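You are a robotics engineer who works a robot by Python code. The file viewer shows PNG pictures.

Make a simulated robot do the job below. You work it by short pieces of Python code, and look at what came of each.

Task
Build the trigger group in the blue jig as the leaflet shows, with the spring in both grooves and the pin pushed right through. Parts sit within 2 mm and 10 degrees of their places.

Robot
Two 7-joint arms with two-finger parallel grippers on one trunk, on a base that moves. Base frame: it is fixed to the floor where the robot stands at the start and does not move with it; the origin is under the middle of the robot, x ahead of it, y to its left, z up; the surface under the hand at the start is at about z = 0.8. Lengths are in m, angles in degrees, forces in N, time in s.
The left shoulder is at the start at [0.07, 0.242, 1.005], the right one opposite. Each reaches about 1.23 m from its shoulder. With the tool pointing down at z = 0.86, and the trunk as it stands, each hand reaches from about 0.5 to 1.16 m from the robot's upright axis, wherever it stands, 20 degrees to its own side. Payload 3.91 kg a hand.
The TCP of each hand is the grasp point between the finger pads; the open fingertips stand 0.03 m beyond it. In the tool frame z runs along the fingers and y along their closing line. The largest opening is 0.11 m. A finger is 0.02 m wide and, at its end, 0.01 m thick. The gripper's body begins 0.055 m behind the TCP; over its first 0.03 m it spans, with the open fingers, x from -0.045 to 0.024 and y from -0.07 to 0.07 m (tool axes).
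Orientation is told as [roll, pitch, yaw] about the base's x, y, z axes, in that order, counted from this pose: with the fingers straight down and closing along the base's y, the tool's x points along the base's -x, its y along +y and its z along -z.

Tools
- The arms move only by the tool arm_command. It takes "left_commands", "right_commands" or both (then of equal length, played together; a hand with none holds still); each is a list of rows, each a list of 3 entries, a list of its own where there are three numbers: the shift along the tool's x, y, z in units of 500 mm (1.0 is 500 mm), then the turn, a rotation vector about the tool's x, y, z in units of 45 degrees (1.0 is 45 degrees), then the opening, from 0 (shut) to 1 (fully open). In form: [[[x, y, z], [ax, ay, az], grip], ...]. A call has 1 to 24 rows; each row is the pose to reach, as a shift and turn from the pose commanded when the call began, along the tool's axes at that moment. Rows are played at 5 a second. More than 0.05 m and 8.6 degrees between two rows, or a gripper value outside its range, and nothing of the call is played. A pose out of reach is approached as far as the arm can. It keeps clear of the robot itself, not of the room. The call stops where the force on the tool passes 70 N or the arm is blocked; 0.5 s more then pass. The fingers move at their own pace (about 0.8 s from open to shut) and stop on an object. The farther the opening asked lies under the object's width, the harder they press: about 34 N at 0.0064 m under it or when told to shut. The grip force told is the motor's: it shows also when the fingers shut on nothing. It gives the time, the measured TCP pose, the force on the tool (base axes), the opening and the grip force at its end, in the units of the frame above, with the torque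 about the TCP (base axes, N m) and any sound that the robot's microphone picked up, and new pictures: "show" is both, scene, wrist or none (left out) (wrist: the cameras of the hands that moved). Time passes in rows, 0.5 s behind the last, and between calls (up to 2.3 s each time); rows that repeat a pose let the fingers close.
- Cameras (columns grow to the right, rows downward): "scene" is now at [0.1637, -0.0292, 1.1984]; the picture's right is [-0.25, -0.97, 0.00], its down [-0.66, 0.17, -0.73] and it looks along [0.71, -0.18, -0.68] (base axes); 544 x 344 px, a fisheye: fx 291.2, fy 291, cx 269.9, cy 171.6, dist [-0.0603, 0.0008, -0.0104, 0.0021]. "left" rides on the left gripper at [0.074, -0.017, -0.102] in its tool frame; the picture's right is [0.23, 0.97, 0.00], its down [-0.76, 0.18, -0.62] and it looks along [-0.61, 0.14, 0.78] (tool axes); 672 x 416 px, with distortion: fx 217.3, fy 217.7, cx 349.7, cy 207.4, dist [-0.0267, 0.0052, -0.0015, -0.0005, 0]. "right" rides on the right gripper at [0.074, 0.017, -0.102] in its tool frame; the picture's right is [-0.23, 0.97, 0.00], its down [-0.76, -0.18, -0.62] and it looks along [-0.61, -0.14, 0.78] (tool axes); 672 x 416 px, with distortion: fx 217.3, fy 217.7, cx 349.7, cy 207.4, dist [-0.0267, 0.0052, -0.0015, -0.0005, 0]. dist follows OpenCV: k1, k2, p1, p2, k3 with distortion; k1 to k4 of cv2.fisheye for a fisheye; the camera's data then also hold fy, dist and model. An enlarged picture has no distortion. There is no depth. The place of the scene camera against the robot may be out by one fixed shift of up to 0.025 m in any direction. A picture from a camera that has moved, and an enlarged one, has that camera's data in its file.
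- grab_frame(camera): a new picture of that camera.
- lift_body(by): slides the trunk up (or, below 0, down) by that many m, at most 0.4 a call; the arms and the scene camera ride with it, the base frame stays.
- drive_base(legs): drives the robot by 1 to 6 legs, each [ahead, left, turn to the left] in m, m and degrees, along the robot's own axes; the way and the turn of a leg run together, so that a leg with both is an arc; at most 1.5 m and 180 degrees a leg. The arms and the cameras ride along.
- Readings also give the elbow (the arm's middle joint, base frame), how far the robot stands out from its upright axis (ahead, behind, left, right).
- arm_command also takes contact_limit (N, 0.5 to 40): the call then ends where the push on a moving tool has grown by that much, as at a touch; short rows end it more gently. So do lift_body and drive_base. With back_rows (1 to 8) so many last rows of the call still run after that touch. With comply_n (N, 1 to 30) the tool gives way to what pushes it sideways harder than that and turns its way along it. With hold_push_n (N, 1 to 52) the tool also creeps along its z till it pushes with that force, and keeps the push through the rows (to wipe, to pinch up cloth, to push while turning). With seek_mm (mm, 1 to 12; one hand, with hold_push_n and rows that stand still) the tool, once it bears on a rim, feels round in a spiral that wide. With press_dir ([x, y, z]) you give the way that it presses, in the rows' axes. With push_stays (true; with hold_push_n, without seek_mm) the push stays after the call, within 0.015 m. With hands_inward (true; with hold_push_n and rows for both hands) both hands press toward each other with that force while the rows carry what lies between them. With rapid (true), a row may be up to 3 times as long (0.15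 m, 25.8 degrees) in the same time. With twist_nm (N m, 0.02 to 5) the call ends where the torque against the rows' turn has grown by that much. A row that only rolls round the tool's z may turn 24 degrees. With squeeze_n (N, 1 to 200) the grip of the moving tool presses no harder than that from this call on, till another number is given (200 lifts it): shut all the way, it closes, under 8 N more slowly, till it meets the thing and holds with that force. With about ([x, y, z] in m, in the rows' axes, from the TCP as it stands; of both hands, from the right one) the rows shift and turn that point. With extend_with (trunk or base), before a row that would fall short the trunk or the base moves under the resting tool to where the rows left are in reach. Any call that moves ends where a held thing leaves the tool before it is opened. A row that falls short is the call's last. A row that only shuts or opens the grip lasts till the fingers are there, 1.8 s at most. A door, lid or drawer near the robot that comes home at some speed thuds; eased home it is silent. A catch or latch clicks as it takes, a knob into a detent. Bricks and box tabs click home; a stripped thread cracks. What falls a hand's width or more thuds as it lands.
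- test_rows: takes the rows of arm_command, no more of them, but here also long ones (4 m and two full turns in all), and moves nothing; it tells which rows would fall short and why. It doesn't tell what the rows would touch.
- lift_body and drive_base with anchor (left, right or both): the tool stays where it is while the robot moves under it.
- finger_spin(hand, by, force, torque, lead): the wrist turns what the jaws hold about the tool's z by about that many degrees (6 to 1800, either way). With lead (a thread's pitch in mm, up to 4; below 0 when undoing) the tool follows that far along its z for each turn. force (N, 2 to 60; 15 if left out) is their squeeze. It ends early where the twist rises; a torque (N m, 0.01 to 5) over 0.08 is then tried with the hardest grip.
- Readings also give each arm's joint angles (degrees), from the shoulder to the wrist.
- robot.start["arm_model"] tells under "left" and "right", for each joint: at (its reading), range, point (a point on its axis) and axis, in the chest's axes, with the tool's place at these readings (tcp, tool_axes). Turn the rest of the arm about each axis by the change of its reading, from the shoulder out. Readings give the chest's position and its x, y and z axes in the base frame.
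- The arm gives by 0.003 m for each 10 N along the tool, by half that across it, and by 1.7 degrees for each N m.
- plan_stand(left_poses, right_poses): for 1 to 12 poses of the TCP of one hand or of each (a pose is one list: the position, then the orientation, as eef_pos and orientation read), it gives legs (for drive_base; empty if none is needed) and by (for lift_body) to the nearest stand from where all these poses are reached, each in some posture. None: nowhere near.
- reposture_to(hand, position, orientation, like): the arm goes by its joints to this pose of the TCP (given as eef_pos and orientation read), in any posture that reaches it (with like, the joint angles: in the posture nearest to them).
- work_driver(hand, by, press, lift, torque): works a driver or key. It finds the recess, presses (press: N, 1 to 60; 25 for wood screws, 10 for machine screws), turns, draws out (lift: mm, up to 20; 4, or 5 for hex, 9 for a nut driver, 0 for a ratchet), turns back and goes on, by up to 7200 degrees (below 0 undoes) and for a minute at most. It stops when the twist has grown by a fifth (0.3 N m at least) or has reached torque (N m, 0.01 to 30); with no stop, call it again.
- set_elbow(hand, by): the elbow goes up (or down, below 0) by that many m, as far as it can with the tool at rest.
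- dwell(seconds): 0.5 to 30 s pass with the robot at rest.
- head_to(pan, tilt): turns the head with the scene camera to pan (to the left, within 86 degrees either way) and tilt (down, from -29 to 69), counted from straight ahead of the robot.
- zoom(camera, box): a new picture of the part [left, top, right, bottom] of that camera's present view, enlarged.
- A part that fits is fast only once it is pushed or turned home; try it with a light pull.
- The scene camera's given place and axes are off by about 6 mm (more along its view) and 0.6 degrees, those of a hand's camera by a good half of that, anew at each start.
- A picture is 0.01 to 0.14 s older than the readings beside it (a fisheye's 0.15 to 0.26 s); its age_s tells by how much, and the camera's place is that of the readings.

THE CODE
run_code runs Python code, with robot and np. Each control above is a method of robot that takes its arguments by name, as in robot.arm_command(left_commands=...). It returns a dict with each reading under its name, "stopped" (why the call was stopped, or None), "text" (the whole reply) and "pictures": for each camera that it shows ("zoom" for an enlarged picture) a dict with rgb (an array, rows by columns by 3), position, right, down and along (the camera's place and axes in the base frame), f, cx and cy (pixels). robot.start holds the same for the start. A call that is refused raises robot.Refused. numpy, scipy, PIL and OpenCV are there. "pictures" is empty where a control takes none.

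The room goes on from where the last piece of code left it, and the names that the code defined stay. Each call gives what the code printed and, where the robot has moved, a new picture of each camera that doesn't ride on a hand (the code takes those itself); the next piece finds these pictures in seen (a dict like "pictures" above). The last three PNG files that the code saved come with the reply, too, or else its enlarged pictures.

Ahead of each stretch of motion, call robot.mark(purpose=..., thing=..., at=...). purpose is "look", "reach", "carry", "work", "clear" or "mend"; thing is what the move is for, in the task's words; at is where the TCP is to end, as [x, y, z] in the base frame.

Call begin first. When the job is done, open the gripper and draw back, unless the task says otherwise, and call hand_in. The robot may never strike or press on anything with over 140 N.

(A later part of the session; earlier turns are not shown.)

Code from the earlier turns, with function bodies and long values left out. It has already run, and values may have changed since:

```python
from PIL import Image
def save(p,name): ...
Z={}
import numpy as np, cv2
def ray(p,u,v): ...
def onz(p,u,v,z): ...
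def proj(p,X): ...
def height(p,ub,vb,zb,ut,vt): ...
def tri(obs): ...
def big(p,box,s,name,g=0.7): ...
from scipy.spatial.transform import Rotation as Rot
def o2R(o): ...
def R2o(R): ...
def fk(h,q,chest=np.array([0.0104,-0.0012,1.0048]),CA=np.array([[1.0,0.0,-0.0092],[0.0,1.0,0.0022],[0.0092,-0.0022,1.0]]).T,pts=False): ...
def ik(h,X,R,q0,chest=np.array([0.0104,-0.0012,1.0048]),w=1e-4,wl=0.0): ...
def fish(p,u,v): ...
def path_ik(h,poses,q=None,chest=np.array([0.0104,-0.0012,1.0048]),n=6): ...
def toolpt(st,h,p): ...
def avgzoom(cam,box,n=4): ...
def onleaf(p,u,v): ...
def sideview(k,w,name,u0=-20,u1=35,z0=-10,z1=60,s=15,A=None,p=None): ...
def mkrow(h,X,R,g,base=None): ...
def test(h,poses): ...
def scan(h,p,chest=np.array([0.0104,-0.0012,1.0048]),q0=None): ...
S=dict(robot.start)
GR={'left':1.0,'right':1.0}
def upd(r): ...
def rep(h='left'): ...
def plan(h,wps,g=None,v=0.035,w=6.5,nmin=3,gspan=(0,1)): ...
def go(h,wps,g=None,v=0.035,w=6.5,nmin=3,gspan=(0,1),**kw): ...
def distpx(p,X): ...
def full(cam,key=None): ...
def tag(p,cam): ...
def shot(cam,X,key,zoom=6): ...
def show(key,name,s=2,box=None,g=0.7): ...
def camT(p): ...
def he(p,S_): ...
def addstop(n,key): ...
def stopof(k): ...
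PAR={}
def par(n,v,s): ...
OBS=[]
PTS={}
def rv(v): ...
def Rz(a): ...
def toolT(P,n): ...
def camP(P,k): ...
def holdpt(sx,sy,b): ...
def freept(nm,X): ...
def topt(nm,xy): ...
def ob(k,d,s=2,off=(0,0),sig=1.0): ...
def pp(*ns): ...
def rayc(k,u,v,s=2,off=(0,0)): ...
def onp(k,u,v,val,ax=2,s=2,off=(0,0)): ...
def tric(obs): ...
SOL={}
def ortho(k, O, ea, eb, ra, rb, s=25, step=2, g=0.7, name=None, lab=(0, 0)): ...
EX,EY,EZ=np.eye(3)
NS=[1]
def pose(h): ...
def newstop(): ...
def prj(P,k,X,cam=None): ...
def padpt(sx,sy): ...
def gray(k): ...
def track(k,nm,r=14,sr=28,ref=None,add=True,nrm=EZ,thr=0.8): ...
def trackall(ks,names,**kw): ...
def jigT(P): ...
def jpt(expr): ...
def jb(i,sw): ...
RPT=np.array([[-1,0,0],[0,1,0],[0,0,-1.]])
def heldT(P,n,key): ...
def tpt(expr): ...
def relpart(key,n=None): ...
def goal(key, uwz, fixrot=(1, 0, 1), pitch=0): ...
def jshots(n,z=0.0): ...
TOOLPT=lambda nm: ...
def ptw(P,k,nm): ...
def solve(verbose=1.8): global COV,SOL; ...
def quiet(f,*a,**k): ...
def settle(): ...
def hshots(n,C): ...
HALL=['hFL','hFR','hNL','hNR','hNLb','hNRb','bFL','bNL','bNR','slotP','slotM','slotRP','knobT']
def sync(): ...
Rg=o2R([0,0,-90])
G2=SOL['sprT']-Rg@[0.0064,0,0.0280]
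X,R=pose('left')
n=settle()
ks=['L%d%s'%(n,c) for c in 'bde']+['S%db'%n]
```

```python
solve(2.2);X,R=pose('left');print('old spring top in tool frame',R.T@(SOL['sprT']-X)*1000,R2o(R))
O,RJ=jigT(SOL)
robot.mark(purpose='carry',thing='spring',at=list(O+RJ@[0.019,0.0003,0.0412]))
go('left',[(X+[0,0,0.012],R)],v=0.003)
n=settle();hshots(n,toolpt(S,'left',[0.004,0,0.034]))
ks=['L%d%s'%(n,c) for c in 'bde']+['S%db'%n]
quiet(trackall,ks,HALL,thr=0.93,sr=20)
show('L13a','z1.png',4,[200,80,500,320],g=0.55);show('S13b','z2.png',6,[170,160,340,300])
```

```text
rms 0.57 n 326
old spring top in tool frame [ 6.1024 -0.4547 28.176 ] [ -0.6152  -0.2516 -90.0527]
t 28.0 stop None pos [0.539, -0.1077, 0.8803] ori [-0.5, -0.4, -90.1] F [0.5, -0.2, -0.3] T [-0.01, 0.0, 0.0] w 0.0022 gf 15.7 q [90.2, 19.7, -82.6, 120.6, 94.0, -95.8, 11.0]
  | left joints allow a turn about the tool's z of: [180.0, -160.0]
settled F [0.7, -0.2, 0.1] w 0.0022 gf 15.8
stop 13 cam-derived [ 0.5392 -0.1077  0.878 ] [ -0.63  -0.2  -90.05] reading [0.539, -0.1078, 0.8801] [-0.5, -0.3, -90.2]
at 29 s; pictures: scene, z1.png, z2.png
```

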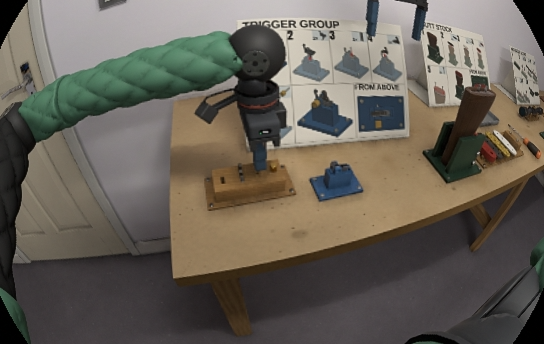

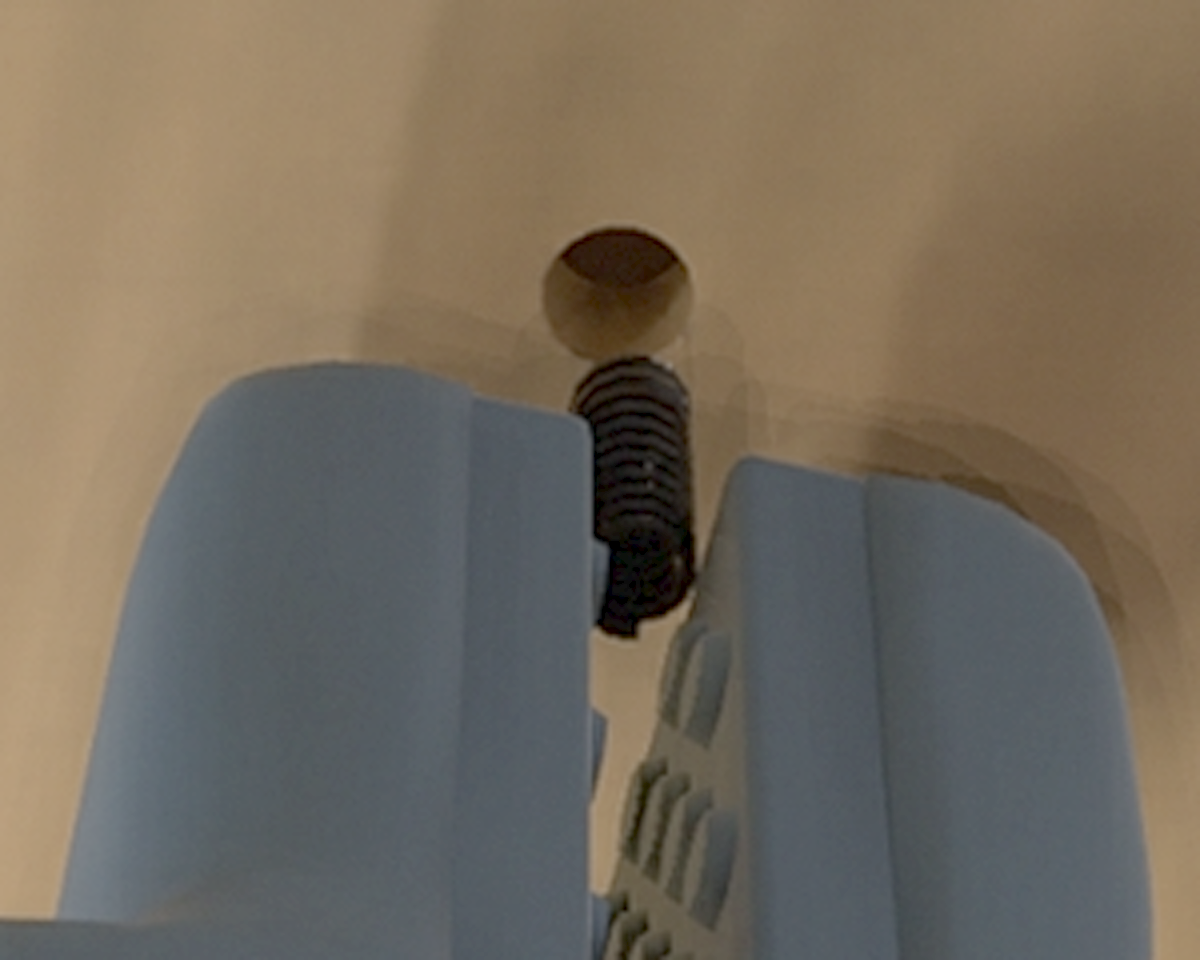

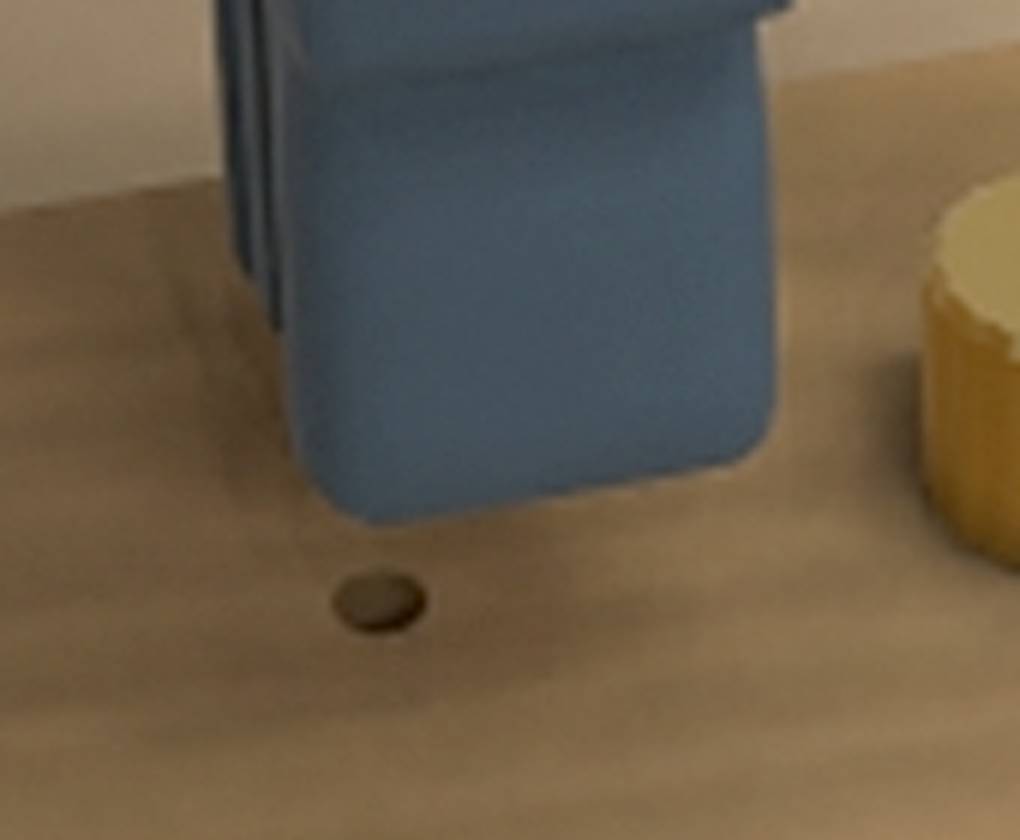

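```python
topt('holeC',[0.5384,-0.1017]);sync()
ob('L13a',{'holeC':(617,294)},s=4,off=(200,80));ob('S13b',{'holeC':(380,601)},s=6,off=(170,160))
solve(2.2);pp('holeC','sprT','hold');hz=SOL['hold'][2]
X,R=pose('left');kw=dict(s=4,off=(200,80))
far=onp('L13a',619,361,hz,**kw);near=onp('L13a',619,227,hz,**kw);print('rim',near,far)
print('hole floor',onp('L13a',620,287,far[1],ax=1,**kw)-[0,0,hz])
def intool(k,u,v,val,ax=2,**kw):
    c,d=rayc(k,u,v,**kw);X,R=toolT(SOL,stopof(k));c=R.T@(c-X);d=R.T@d;return (c+d*(val-c[ax])/d[ax])*1000
print('top centre at z28',intool('L13a',637,571,0.028,**kw),' before',intool('L12a',664,372,0.028,s=4,off=(200,100)))
print('bottom front edge at x=7.6',intool('L13a',631,356,0.0076,ax=0,**kw))
O,RJ=jigT(SOL)
Image.fromarray(np.vstack([ortho('S10a',O+RJ@[0,dw,0],RJ[:,0],EZ,(-14,32),(-2,18),s=26) for dw in (-0.00495,0.0035)])).save('z1.png')
def ovl(k,pts,box,s,name,g=0.6,col=(0,255,0)):
    p=Z[k];im=cv2.resize(p['rgb'][box[1]:box[3],box[0]:box[2]],None,fx=s,fy=s,interpolation=cv2.INTER_CUBIC);im=(255*(im/255.)**g).astype(np.uint8)
    for L in pts:
        q=(prj(SOL,k,np.array(L))-box[:2]+0.5)*s-0.5
        cv2.polylines(im,[np.round(q*16).astype(np.int32)],False,col,1,cv2.LINE_AA,4)
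    if name: Image.fromarray(im).save(name)
    return im
def circ(C,a,b,r): 
    t=np.linspace(0,2*np.pi,40);return np.array(C)+r*(np.cos(t)[:,None]*a+np.sin(t)[:,None]*b)
ovl('L13a',[circ(X+R@[0.0061,-0.0001,z],R[:,0],R[:,1],0.0015) for z in (0.028,0.038)],[310,150,410,250],10,'z2.png',g=0.45);
```

```text
rms 0.56 n 339
holeC [ 538.3  -101.57] +- [0.27 0.28]
sprT [ 538.5  -101.57  839.45] +- [0.25 0.26 0.48]
hold [538.46 -83.72 834.2    2.    29.67  65.38  27.  ] +- [   0.25    0.27    0.45    1.36    0.08    0.15 1000.  ]
rim [ 0.5379 -0.0996  0.8342] [ 0.5388 -0.1036  0.8342]
hole floor [ 0.5388 -0.1036 -0.0046]
top centre at z28 [ 6.751  -0.0547 28.    ]  before [ 6.7099 -0.0343 28.    ]
bottom front edge at x=7.6 [ 7.6    -0.3676 38.1915]
at 29 s; pictures: z1.png, z2.png
```

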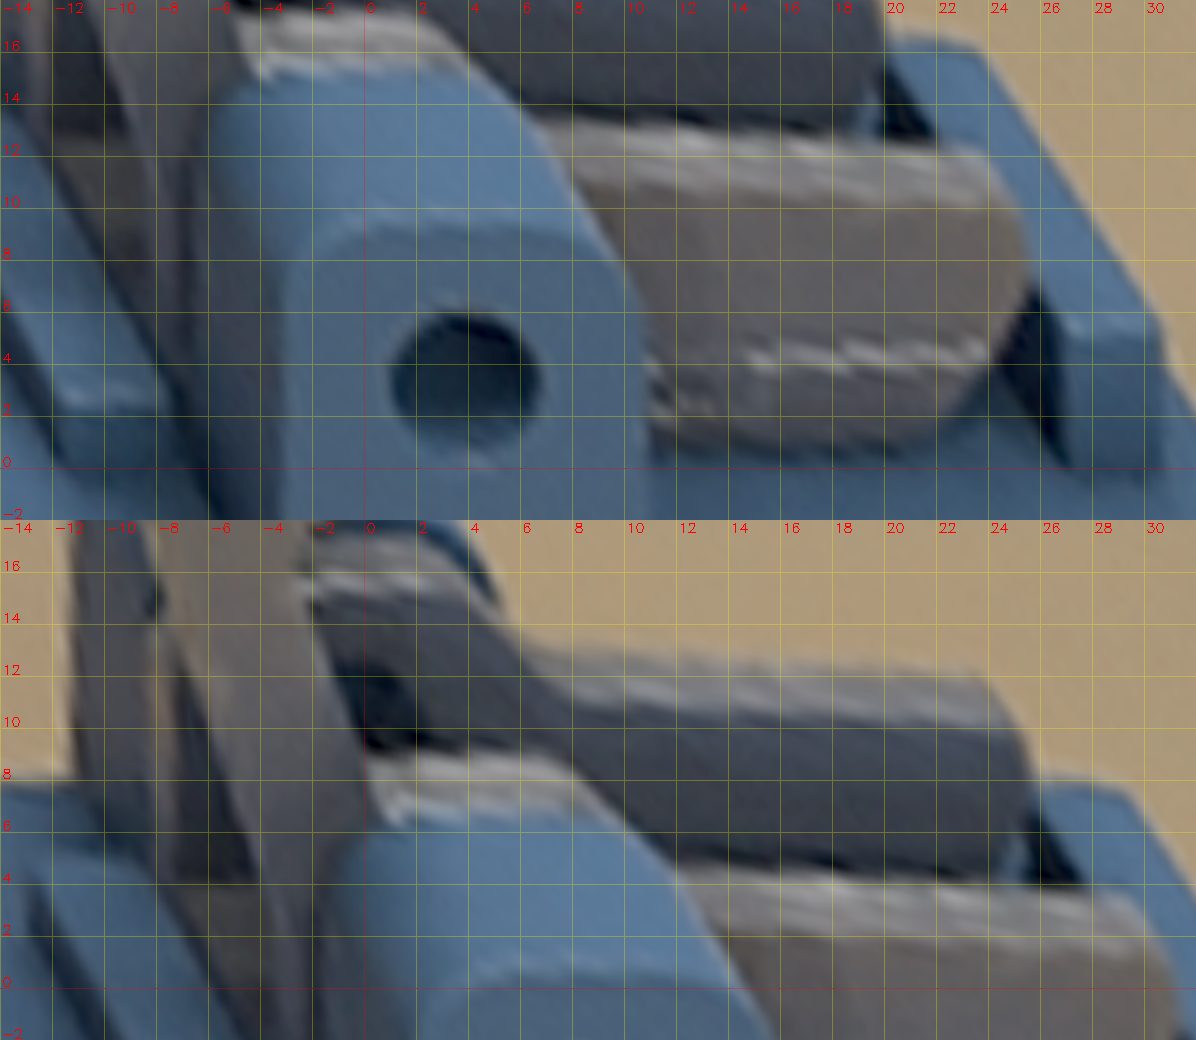

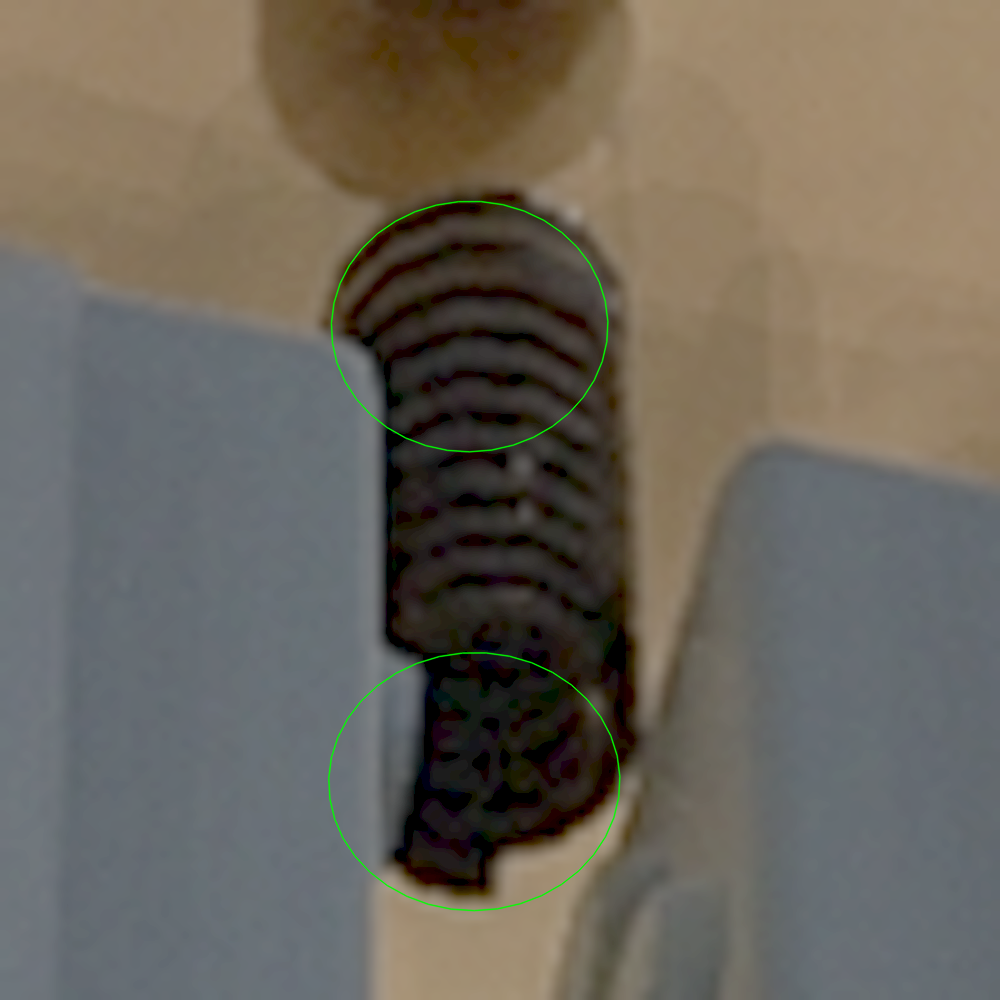

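```python
X,R=pose('left');O,RJ=jigT(SOL)
Rg=RJ@RPT
def tipgoal(u,w,z,sx=0.0067): return O+RJ@np.array([u,w,z])/1000-Rg@[sx,0,0.03]
H2=tipgoal(12.9,0.3,22)
robot.mark(purpose='carry',thing='spring',at=list(tipgoal(12.9,0.3,11.2)))
wps=[(X+[-0.003,-0.012,0.022],None),(H2+[0.012,0.055,0.026],None),(H2+[0.0005,0.008,0.022],None),(H2,Rg)]
go('left',wps,v=0.014)
n=settle();jshots(n,0.006)
JL=['jFn','jFf','jFnb','jFfb','jEnF','jEfF','jf0nb','jf0fb','jbFn','jbFf','jbRn']
JS=['jFf','jFn','jRn','jFfb','jFnb','jRnb','jHn','jEnF','jbFf','jbFn','jbRn']
def jtrack(n):
    quiet(trackall,['L%da'%n,'L%dc'%n],JL,thr=0.93,sr=24);quiet(trackall,['S%da'%n],JS,thr=0.96,sr=10)
    print([(o[0],o[1]) for o in OBS if stopof(o[0])==n])
jtrack(n);solve(2.2)
def tipjig(sx=0.0067):
    X,R=pose('left');O,RJ=jigT(SOL);print('tip in jig',(RJ.T@(X+R@[sx,0,0.03]-O)*1000).round(2),'rot',Rot.from_matrix(RJ.T@R@RPT).as_rotvec(degrees=True).round(2))
tipjig()
show('L14a','z1.png');show('S14a','z2.png',5,[170,90,390,290])
```

```text
t 32.1 stop None pos [0.4999, -0.262, 0.8959] ori [0.4, -0.3, -89.7] F [-0.1, 0.4, -0.4] T [0.01, 0.0, -0.03] w 0.0022 gf 15.8 q [92.8, 2.2, -83.1, 110.1, 94.1, -95.3, 18.7]
  | left joints allow a turn about the tool's z of: [190.0, -150.0]
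settled F [-0.2, -0.5, -1.0] w 0.0022 gf 16.4
stop 14 cam-derived [ 0.5003 -0.2616  0.8961] [  0.24  -0.13 -89.47] reading [0.4999, -0.2617, 0.8958] [0.3, -0.4, -89.6]
[('L14a', 'jFf'), ('L14a', 'jEnF'), ('L14a', 'jf0nb'), ('L14a', 'jf0fb'), ('L14a', 'jbRn'), ('L14c', 'jFnb'), ('L14c', 'jFfb'), ('S14a', 'jFf'), ('S14a', 'jRn'), ('S14a', 'jFfb'), ('S14a', 'jFnb'), ('S14a', 'jRnb'), ('S14a', 'jHn'), ('S14a', 'jEnF'), ('S14a', 'jbRn')]
rms 0.57 n 354
tip in jig [12.1  1.4 21.6] rot [ 0.28 -0.09  0.36]
at 33 s; pictures: scene, z1.png, z2.png
```

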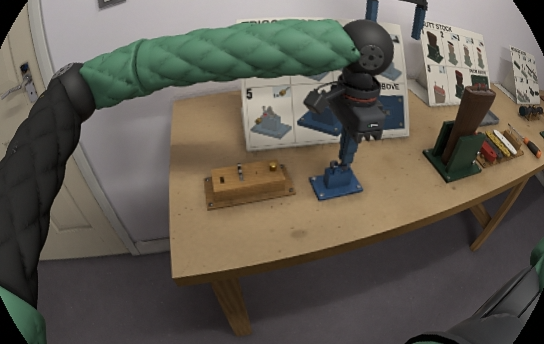

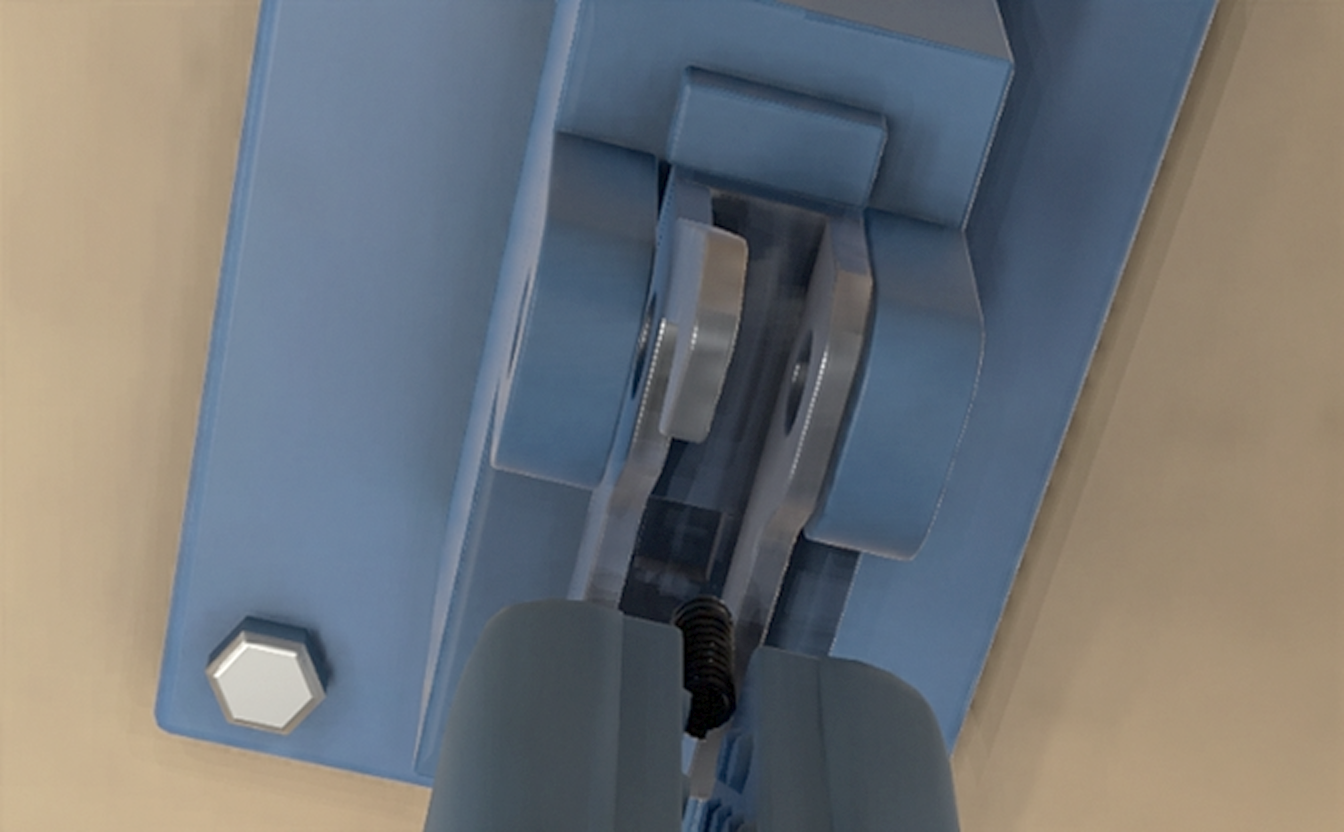

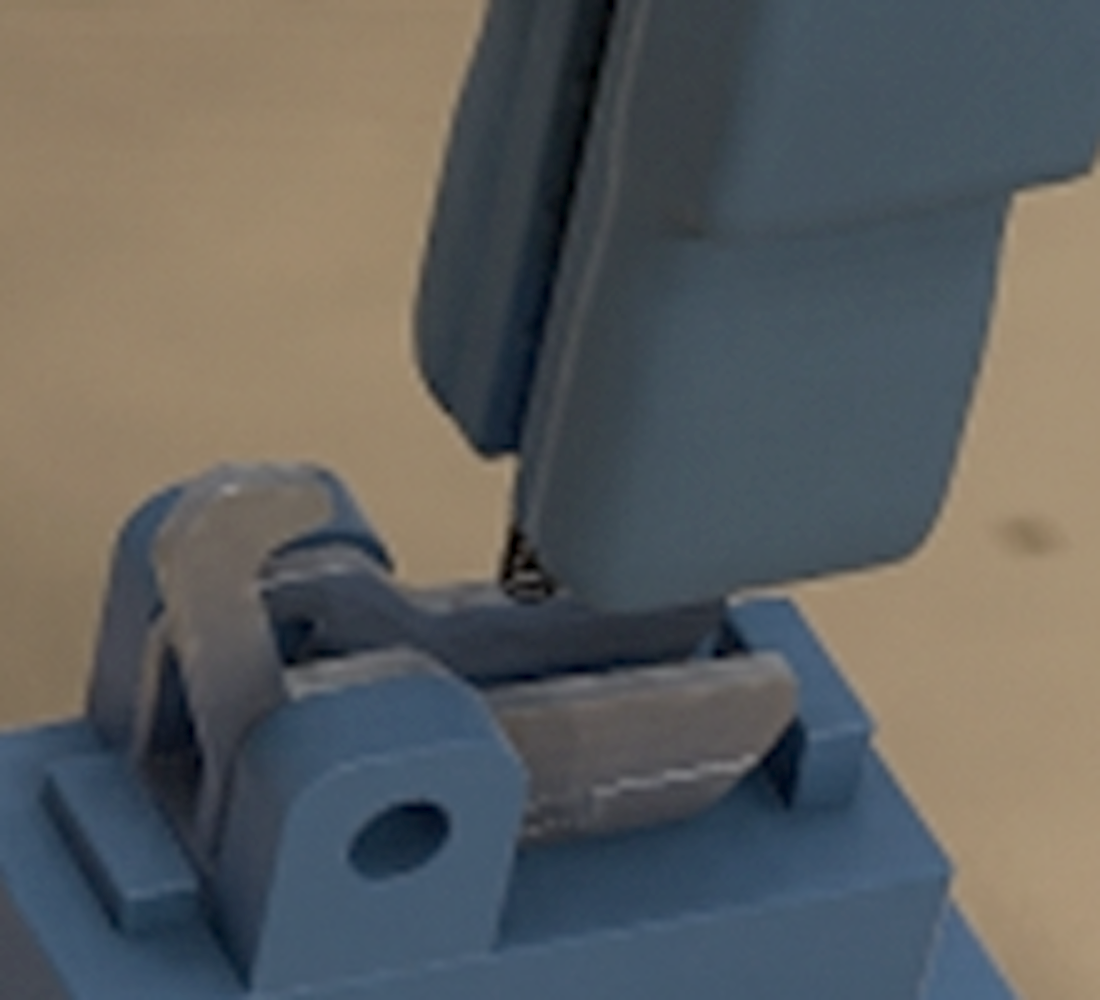

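```python
ob('S14a',{'pFp':(485,460)},s=5,off=(170,90));ob('L14a',{'pFm':(682,626),'pFp':(759,644)})
par('qb',[0.0067,-0.0002,0.0375],0.002);sync()
PTS['qB']=lambda P,n:toolT(P,n)[0]+toolT(P,n)[1]@P['qb']
ob('S14a',{'qB':(529,583)},s=5,off=(170,90));ob('L14a',{'qB':(702,623)});ob('L13a',{'qB':(470,315)},s=10,off=(310,150))
solve(2.0);tipjig();pp('qb')
O,RJ=jigT(SOL);X,R=pose('left');B=PTS['qB'](SOL,14);print('spring bottom in jig',RJ.T@(B-O)*1000)
J=lambda u,w,z:O+RJ@np.array([u,w,z])/1000
def pocket(u0,u1,w0,w1,z): return [J(u0,w0,z),J(u1,w0,z),J(u1,w1,z),J(u0,w1,z),J(u0,w0,z)]
cs=[circ(B,R[:,0],R[:,1],0.0015),circ(X+R@[0.0067,0,0.028],R[:,0],R[:,1],0.0015)]
ovl('L14a',cs+[pocket(10.7,15.1,-1.8,2.4,3.7)],[290,220,410,380],7,'z1.png',g=0.45)
ovl('S14a',cs,[245,170,315,230],14,'z2.png',g=0.5)
Image.fromarray(np.vstack([ortho(k,O+[0,0,0.0037],RJ[:,0],RJ[:,1],(4,28),(-5,5),s=40,step=1,g=0.5) for k in ('L14a','L9a')])).save('z3.png')
```

```text
rms 0.57 n 360
tip in jig [12.06  1.4  21.68] rot [ 0.27 -0.09  0.36]
qb [ 6.48 -0.14 37.46] +- [0.28 0.11 0.58]
spring bottom in jig [12.287   1.3    14.2266]
at 33 s; pictures: z1.png, z2.png, z3.png
```

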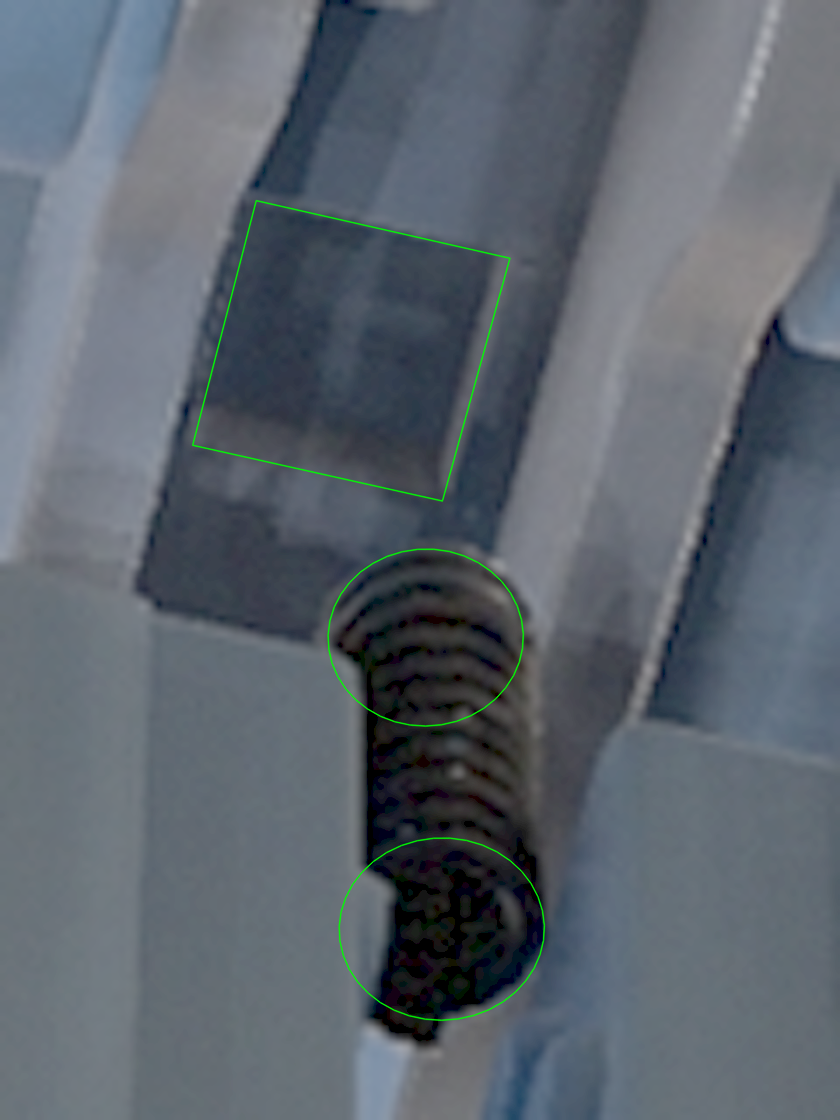

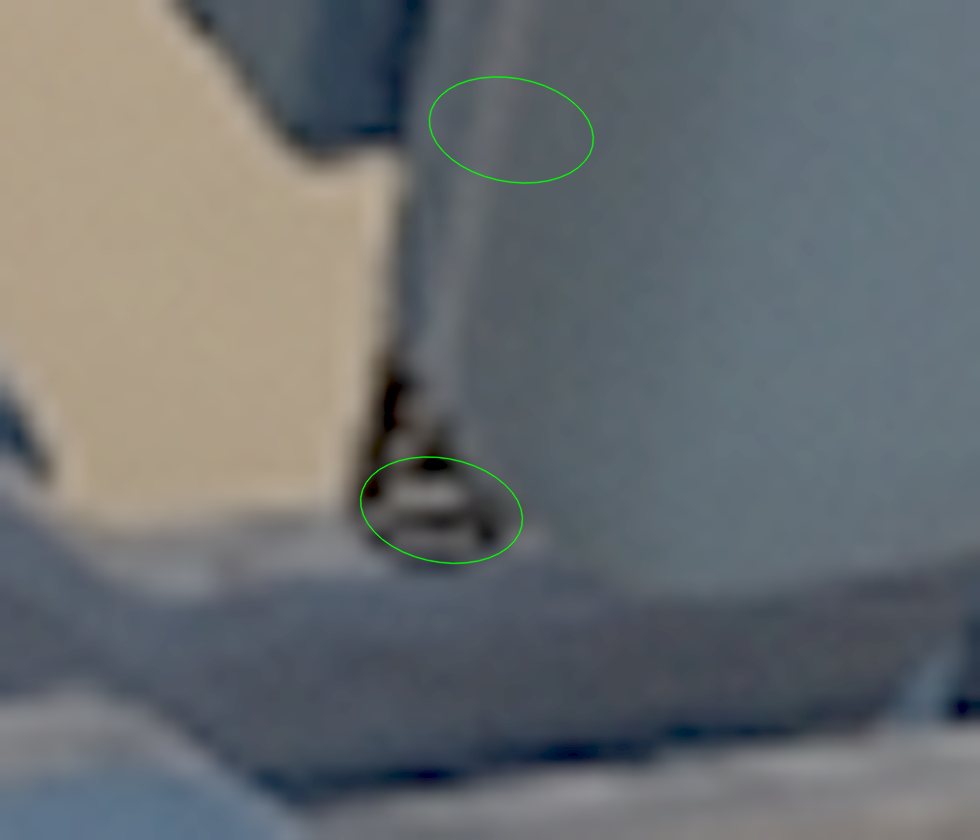

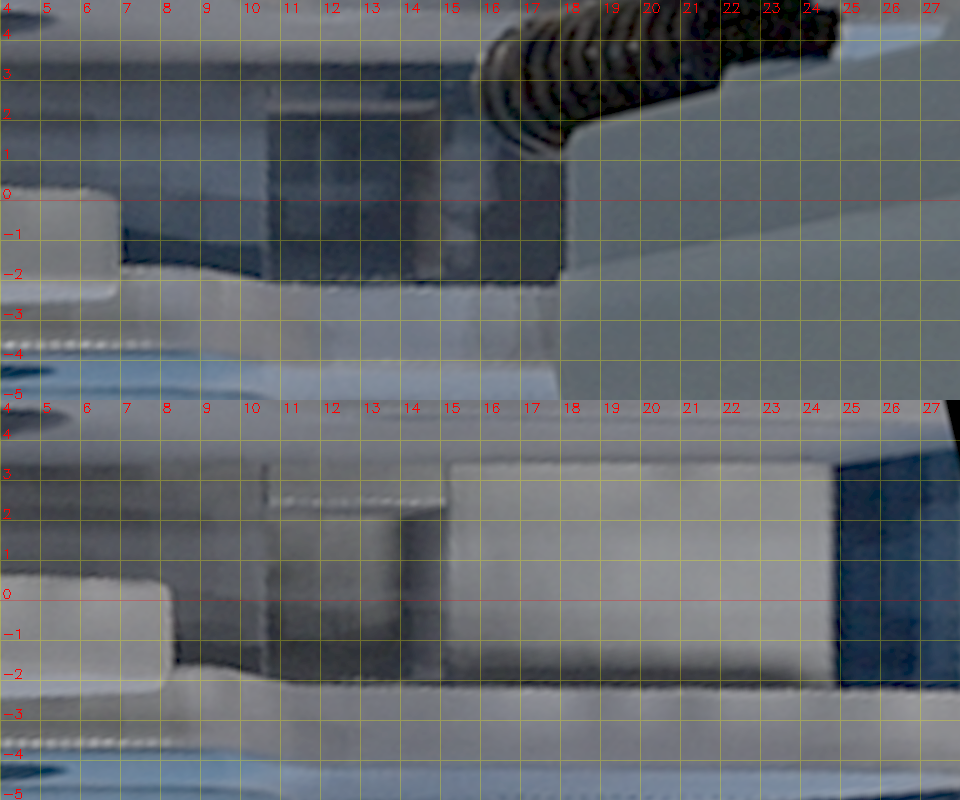

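```python
def sprgoal(u,w,z):
    X,R=pose('left');O,RJ=jigT(SOL);return X+O+RJ@np.array([u,w,z])/1000-PTS['qB'](SOL,NS[0]),R
go('left',[sprgoal(12.75,0.25,9.5),sprgoal(12.75,0.25,5.2)],v=0.002)
n=settle();jshots(n,0.004);jtrack(n);solve(2.2);tipjig()
def sprview(n):
    O,RJ=jigT(SOL);X,R=pose('left');B=PTS['qB'](SOL,n);print('spring bottom in jig',RJ.T@(B-O)*1000)
    cs=[circ(B,R[:,0],R[:,1],0.0015)]
    c=prj(SOL,'L%da'%n,J(13,0,4)).round().astype(int)
    a=ovl('L%da'%n,cs+[pocket(10.65,15.1,-1.8,2.3,3.7)],[c[0]-45,c[1]-50,c[0]+45,c[1]+80],7,None,g=0.45)
    b=ovl('L%da'%n,[],[c[0]-45,c[1]-50,c[0]+45,c[1]+80],7,None,g=0.45);Image.fromarray(np.hstack([a,b])).save('z1.png')
    c=prj(SOL,'S%da'%n,J(11,0,10)).round().astype(int)
    ovl('S%da'%n,cs+[circ(PTS['pFp'](SOL,n),R[:,0],R[:,2],0.0002)],[c[0]-45,c[1]-40,c[0]+65,c[1]+50],10,'z2.png',g=0.5)
sprview(n)
```

```text
t 34.0 stop None pos [0.4986, -0.2627, 0.8851] ori [0.3, -0.4, -89.6] F [-0.3, 0.9, -0.7] T [0.02, 0.0, 0.03] w 0.0022 gf 15.6 q [92.3, 2.2, -83.7, 110.3, 93.5, -94.9, 18.8]
  | left joints allow a turn about the tool's z of: [190.0, -150.0]
settled F [-0.7, -0.5, -0.5] w 0.0022 gf 15.8
stop 15 cam-derived [ 0.4991 -0.262   0.8861] [  0.22  -0.27 -89.58] reading [0.4986, -0.2627, 0.8853] [0.3, -0.4, -89.6]
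[('L15a', 'jFf'), ('L15a', 'jEnF'), ('L15a', 'jEfF'), ('L15a', 'jf0nb'), ('L15a', 'jf0fb'), ('L15c', 'jFnb'), ('L15c', 'jFfb'), ('S15a', 'jFf'), ('S15a', 'jRn'), ('S15a', 'jFfb'), ('S15a', 'jFnb'), ('S15a', 'jRnb'), ('S15a', 'jHn'), ('S15a', 'jEnF'), ('S15a', 'jbRn')]
rms 0.57 n 375
tip in jig [12.15  0.19 12.87] rot [ 0.25 -0.23  0.18]
spring bottom in jig [12.3849  0.0827  5.423 ]
at 35 s; pictures: scene, z1.png, z2.png
```

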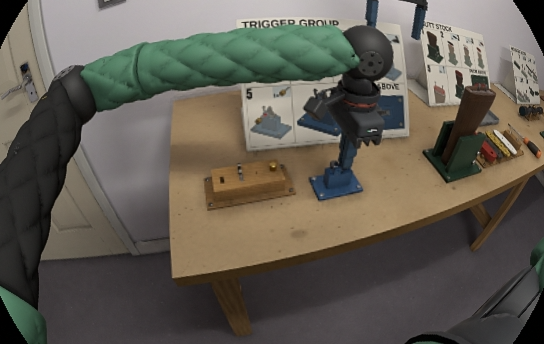

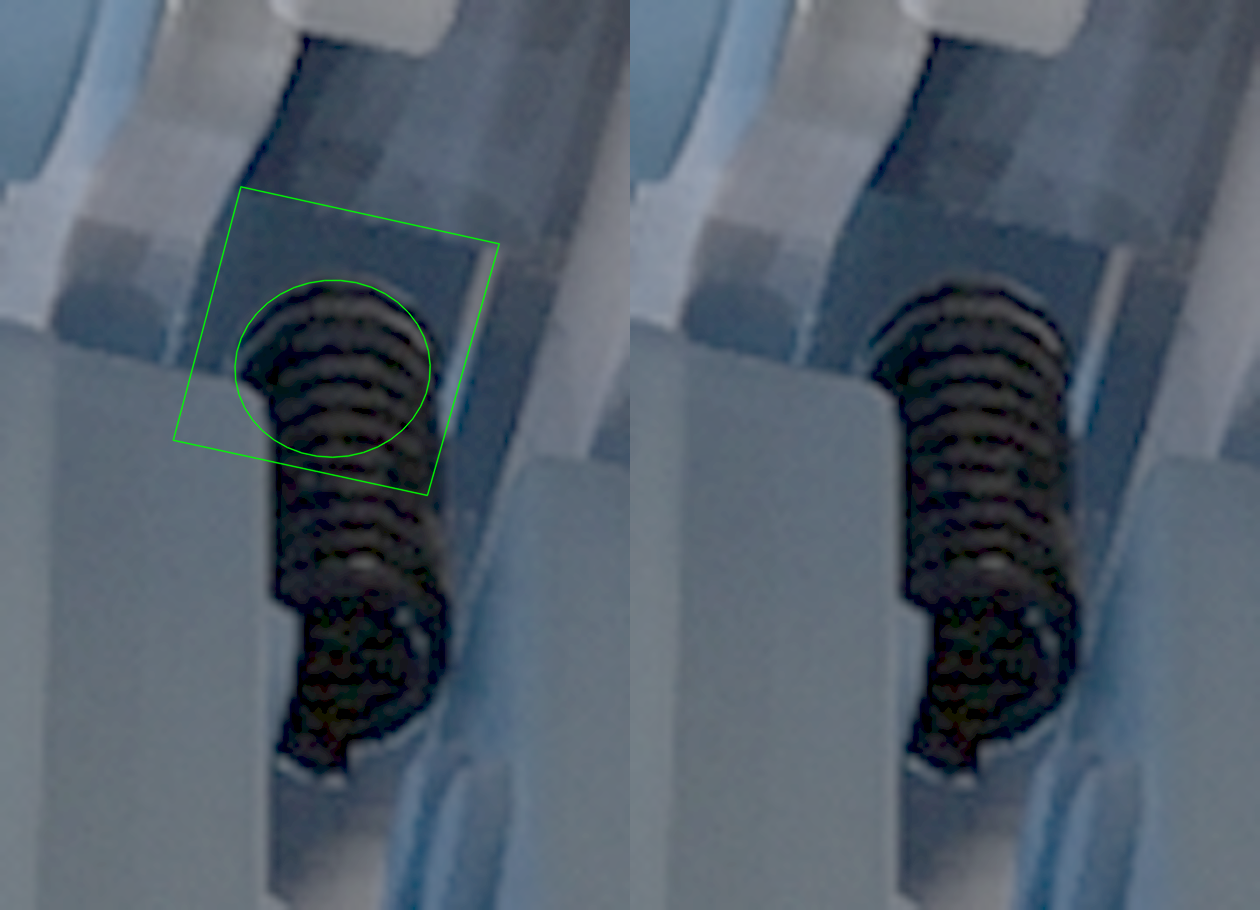

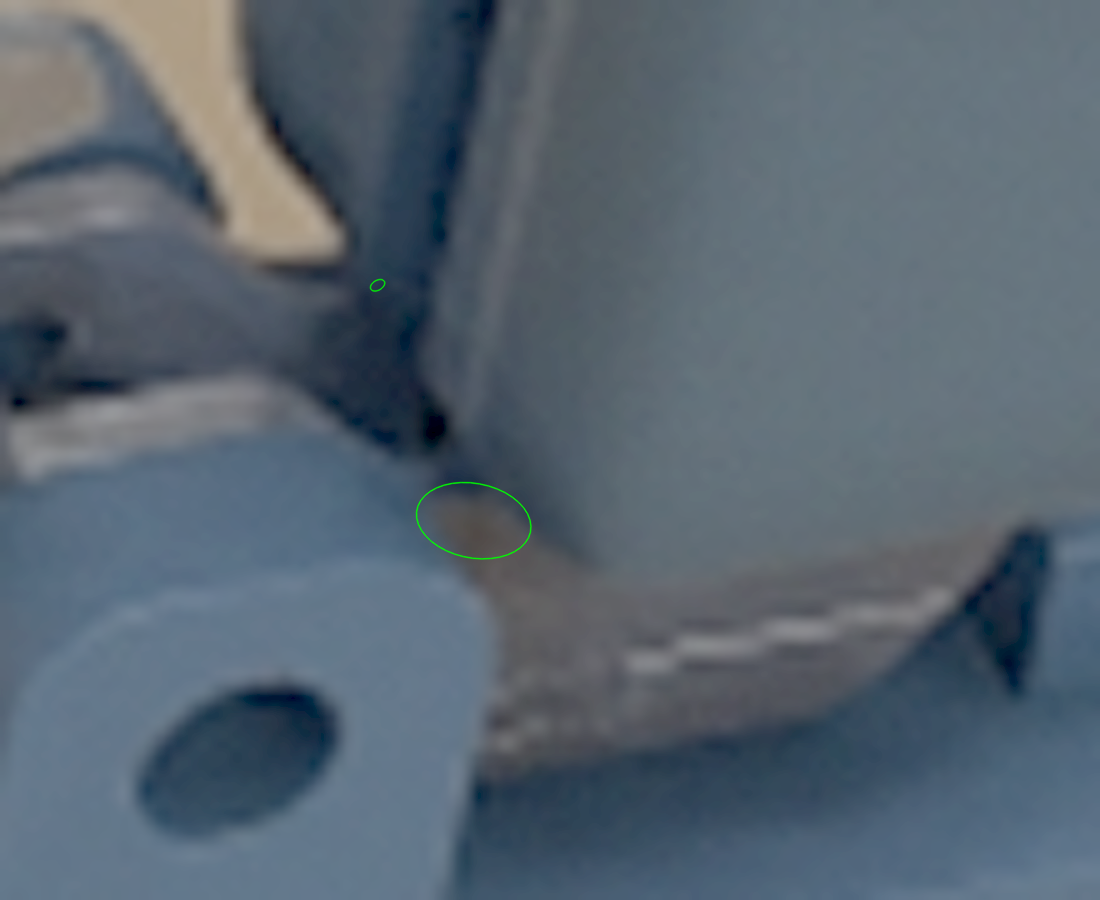

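```python
go('left',[sprgoal(12.8,0.25,4.6),sprgoal(12.8,0.25,3.1)],v=0.0007,contact_limit=2.5)
n=settle();jshots(n,0.004);jtrack(n);solve(2.2);tipjig();sprview(n)
```

```text
t 35.7 stop None pos [0.4958, -0.2636, 0.8847] ori [0.3, -0.4, -89.6] F [-0.6, -0.2, 1.0] T [0.0, 0.01, 0.02] w 0.0022 gf 15.5 q [92.2, 2.1, -83.8, 110.3, 93.3, -94.8, 18.9]
  | left joints allow a turn about the tool's z of: [190.0, -150.0]
settled F [0.3, -0.1, 1.4] w 0.0022 gf 15.7
stop 16 cam-derived [ 0.4974 -0.2637  0.8851] [  0.33  -0.06 -89.49] reading [0.4958, -0.2636, 0.8847] [0.3, -0.4, -89.6]
[('L16a', 'jFf'), ('L16a', 'jEnF'), ('L16a', 'jf0nb'), ('L16a', 'jf0fb'), ('L16c', 'jFnb'), ('L16c', 'jFfb'), ('S16a', 'jFf'), ('S16a', 'jRn'), ('S16a', 'jFfb'), ('S16a', 'jFnb'), ('S16a', 'jRnb'), ('S16a', 'jHn'), ('S16a', 'jEnF'), ('S16a', 'jbRn')]
rms 0.58 n 389
tip in jig [12.82 -0.38 11.59] rot [ 0.34 -0.09  0.27]
spring bottom in jig [13.0278 -0.4737  4.1483]
at 36 s; pictures: scene, z1.png, z2.png
```

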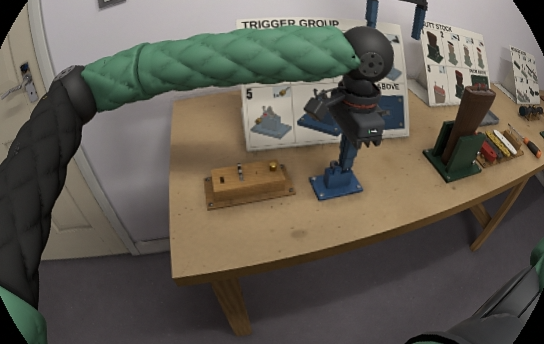

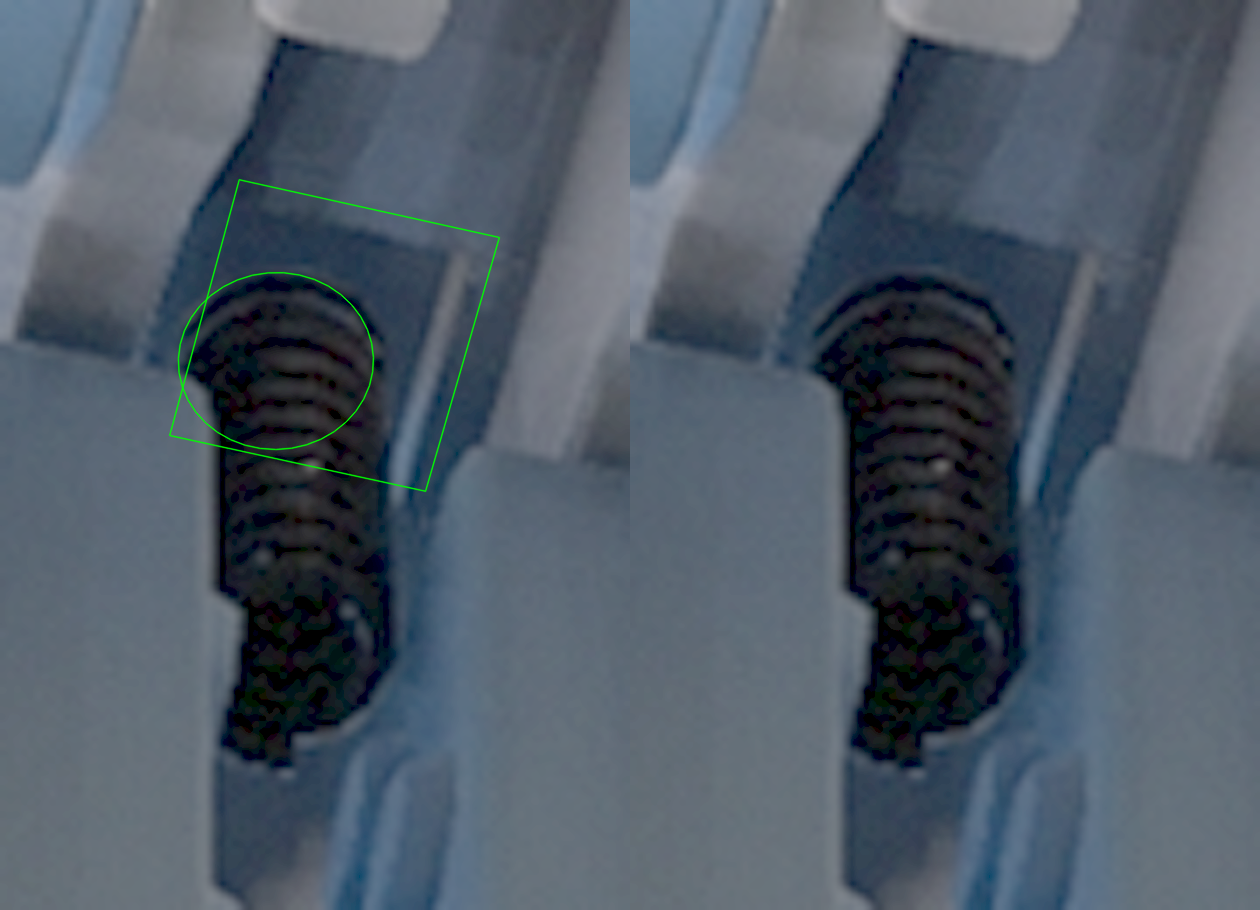

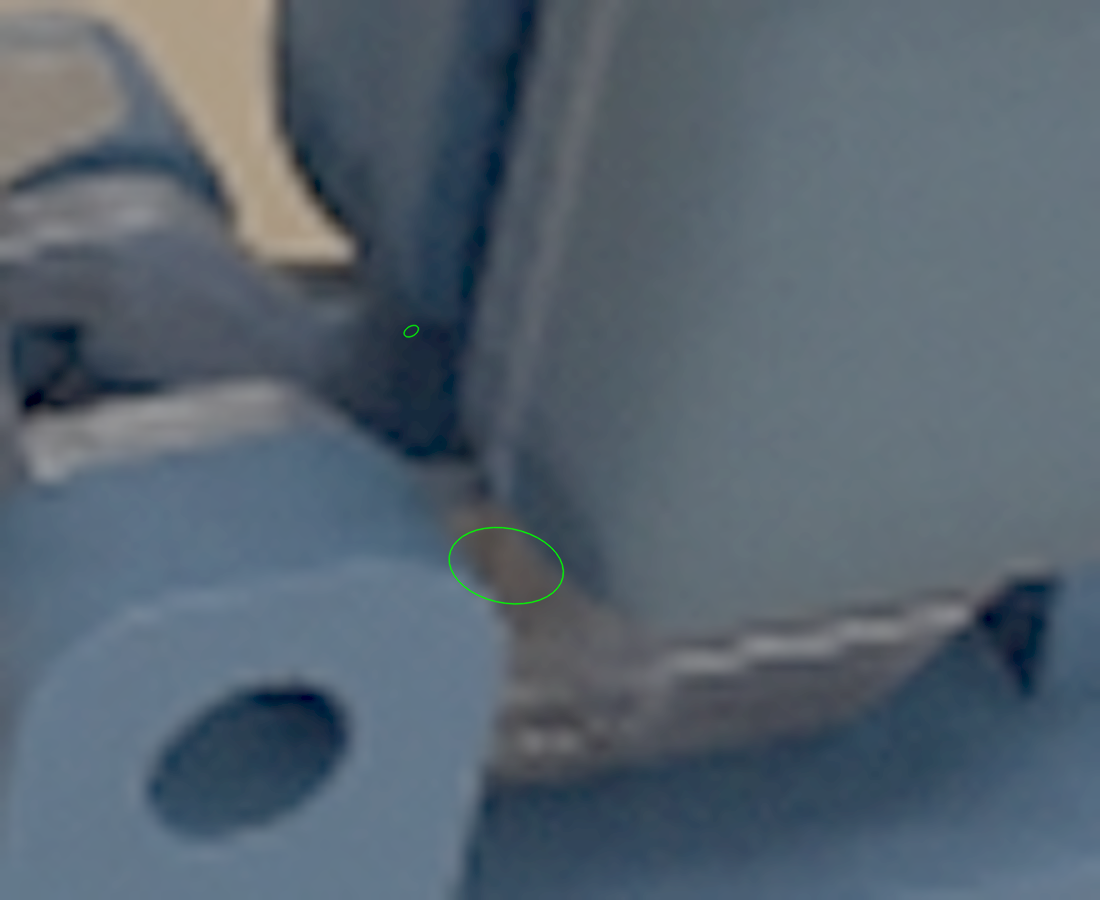

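```python
uv=(np.array([650,230])+0.5)/5-0.5+[170,90]
c,d=rayc('S14a',650,230,s=5,off=(170,90));X,R=toolT(SOL,14);ct=R.T@(c-X);dt=R.T@d;p0=ct+dt*(-0.009-ct[1])/dt[1];print(p0)
par('qf',p0,0.003);sync();PTS['qF']=lambda P,n:toolT(P,n)[0]+toolT(P,n)[1]@P['qf']
OBS.append(('S14a','qF',uv,0.4))
for k in ['S15a','S16a']:
    t=track(k,'qF',r=20,sr=10,ref='S14a',add=False);print(t);OBS.append((k,'qF',t[0],0.4))
solve(2.2)
for n in (14,15,16):
    X,R=toolT(SOL,n);O,RJ=jigT(SOL);print(n,RJ.T@(PTS['qB'](SOL,n)-O)*1000,RJ.T@(X+R@[0.0096,0,0.03]-O)*1000)
shot('left',J(10,0,8),'L16z',zoom=6)
Image.fromarray(np.vstack([ortho(k,O+[0,0,z],RJ[:,0],RJ[:,1],(-9,20),(-6.5,6.5),s=30,step=1,g=0.5) for k,z in (('L15a',0.004),('L16a',0.004))])).save('z1.png')
Image.fromarray(np.vstack([ortho(k,O+RJ@[0,dw,0],RJ[:,0],EZ,(-14,32),(-2,18),s=26) for k,dw in (('S15a',-0.00495),('S16a',-0.0053))])).save('z2.png')
```

```text
[ 0.0099 -0.009   0.0053]
(array([296.066 , 164.3495]), array([ 0.481 , -1.2193]), np.float32(0.9863267), 'S14a')
(array([298.0351, 170.8464]), array([-0.3068,  0.3402]), np.float32(0.98621696), 'S14a')
rms 0.58 n 392
14 [12.2953  1.2923 14.2335] [ 9.2026  1.3832 21.6261]
15 [12.2961  0.0404  5.7574] [ 9.1879  0.1423 13.1434]
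16 [13.0415 -0.4594  4.0389] [ 9.9471 -0.3727 11.4308]
at 36 s; pictures: z1.png, z2.png
```

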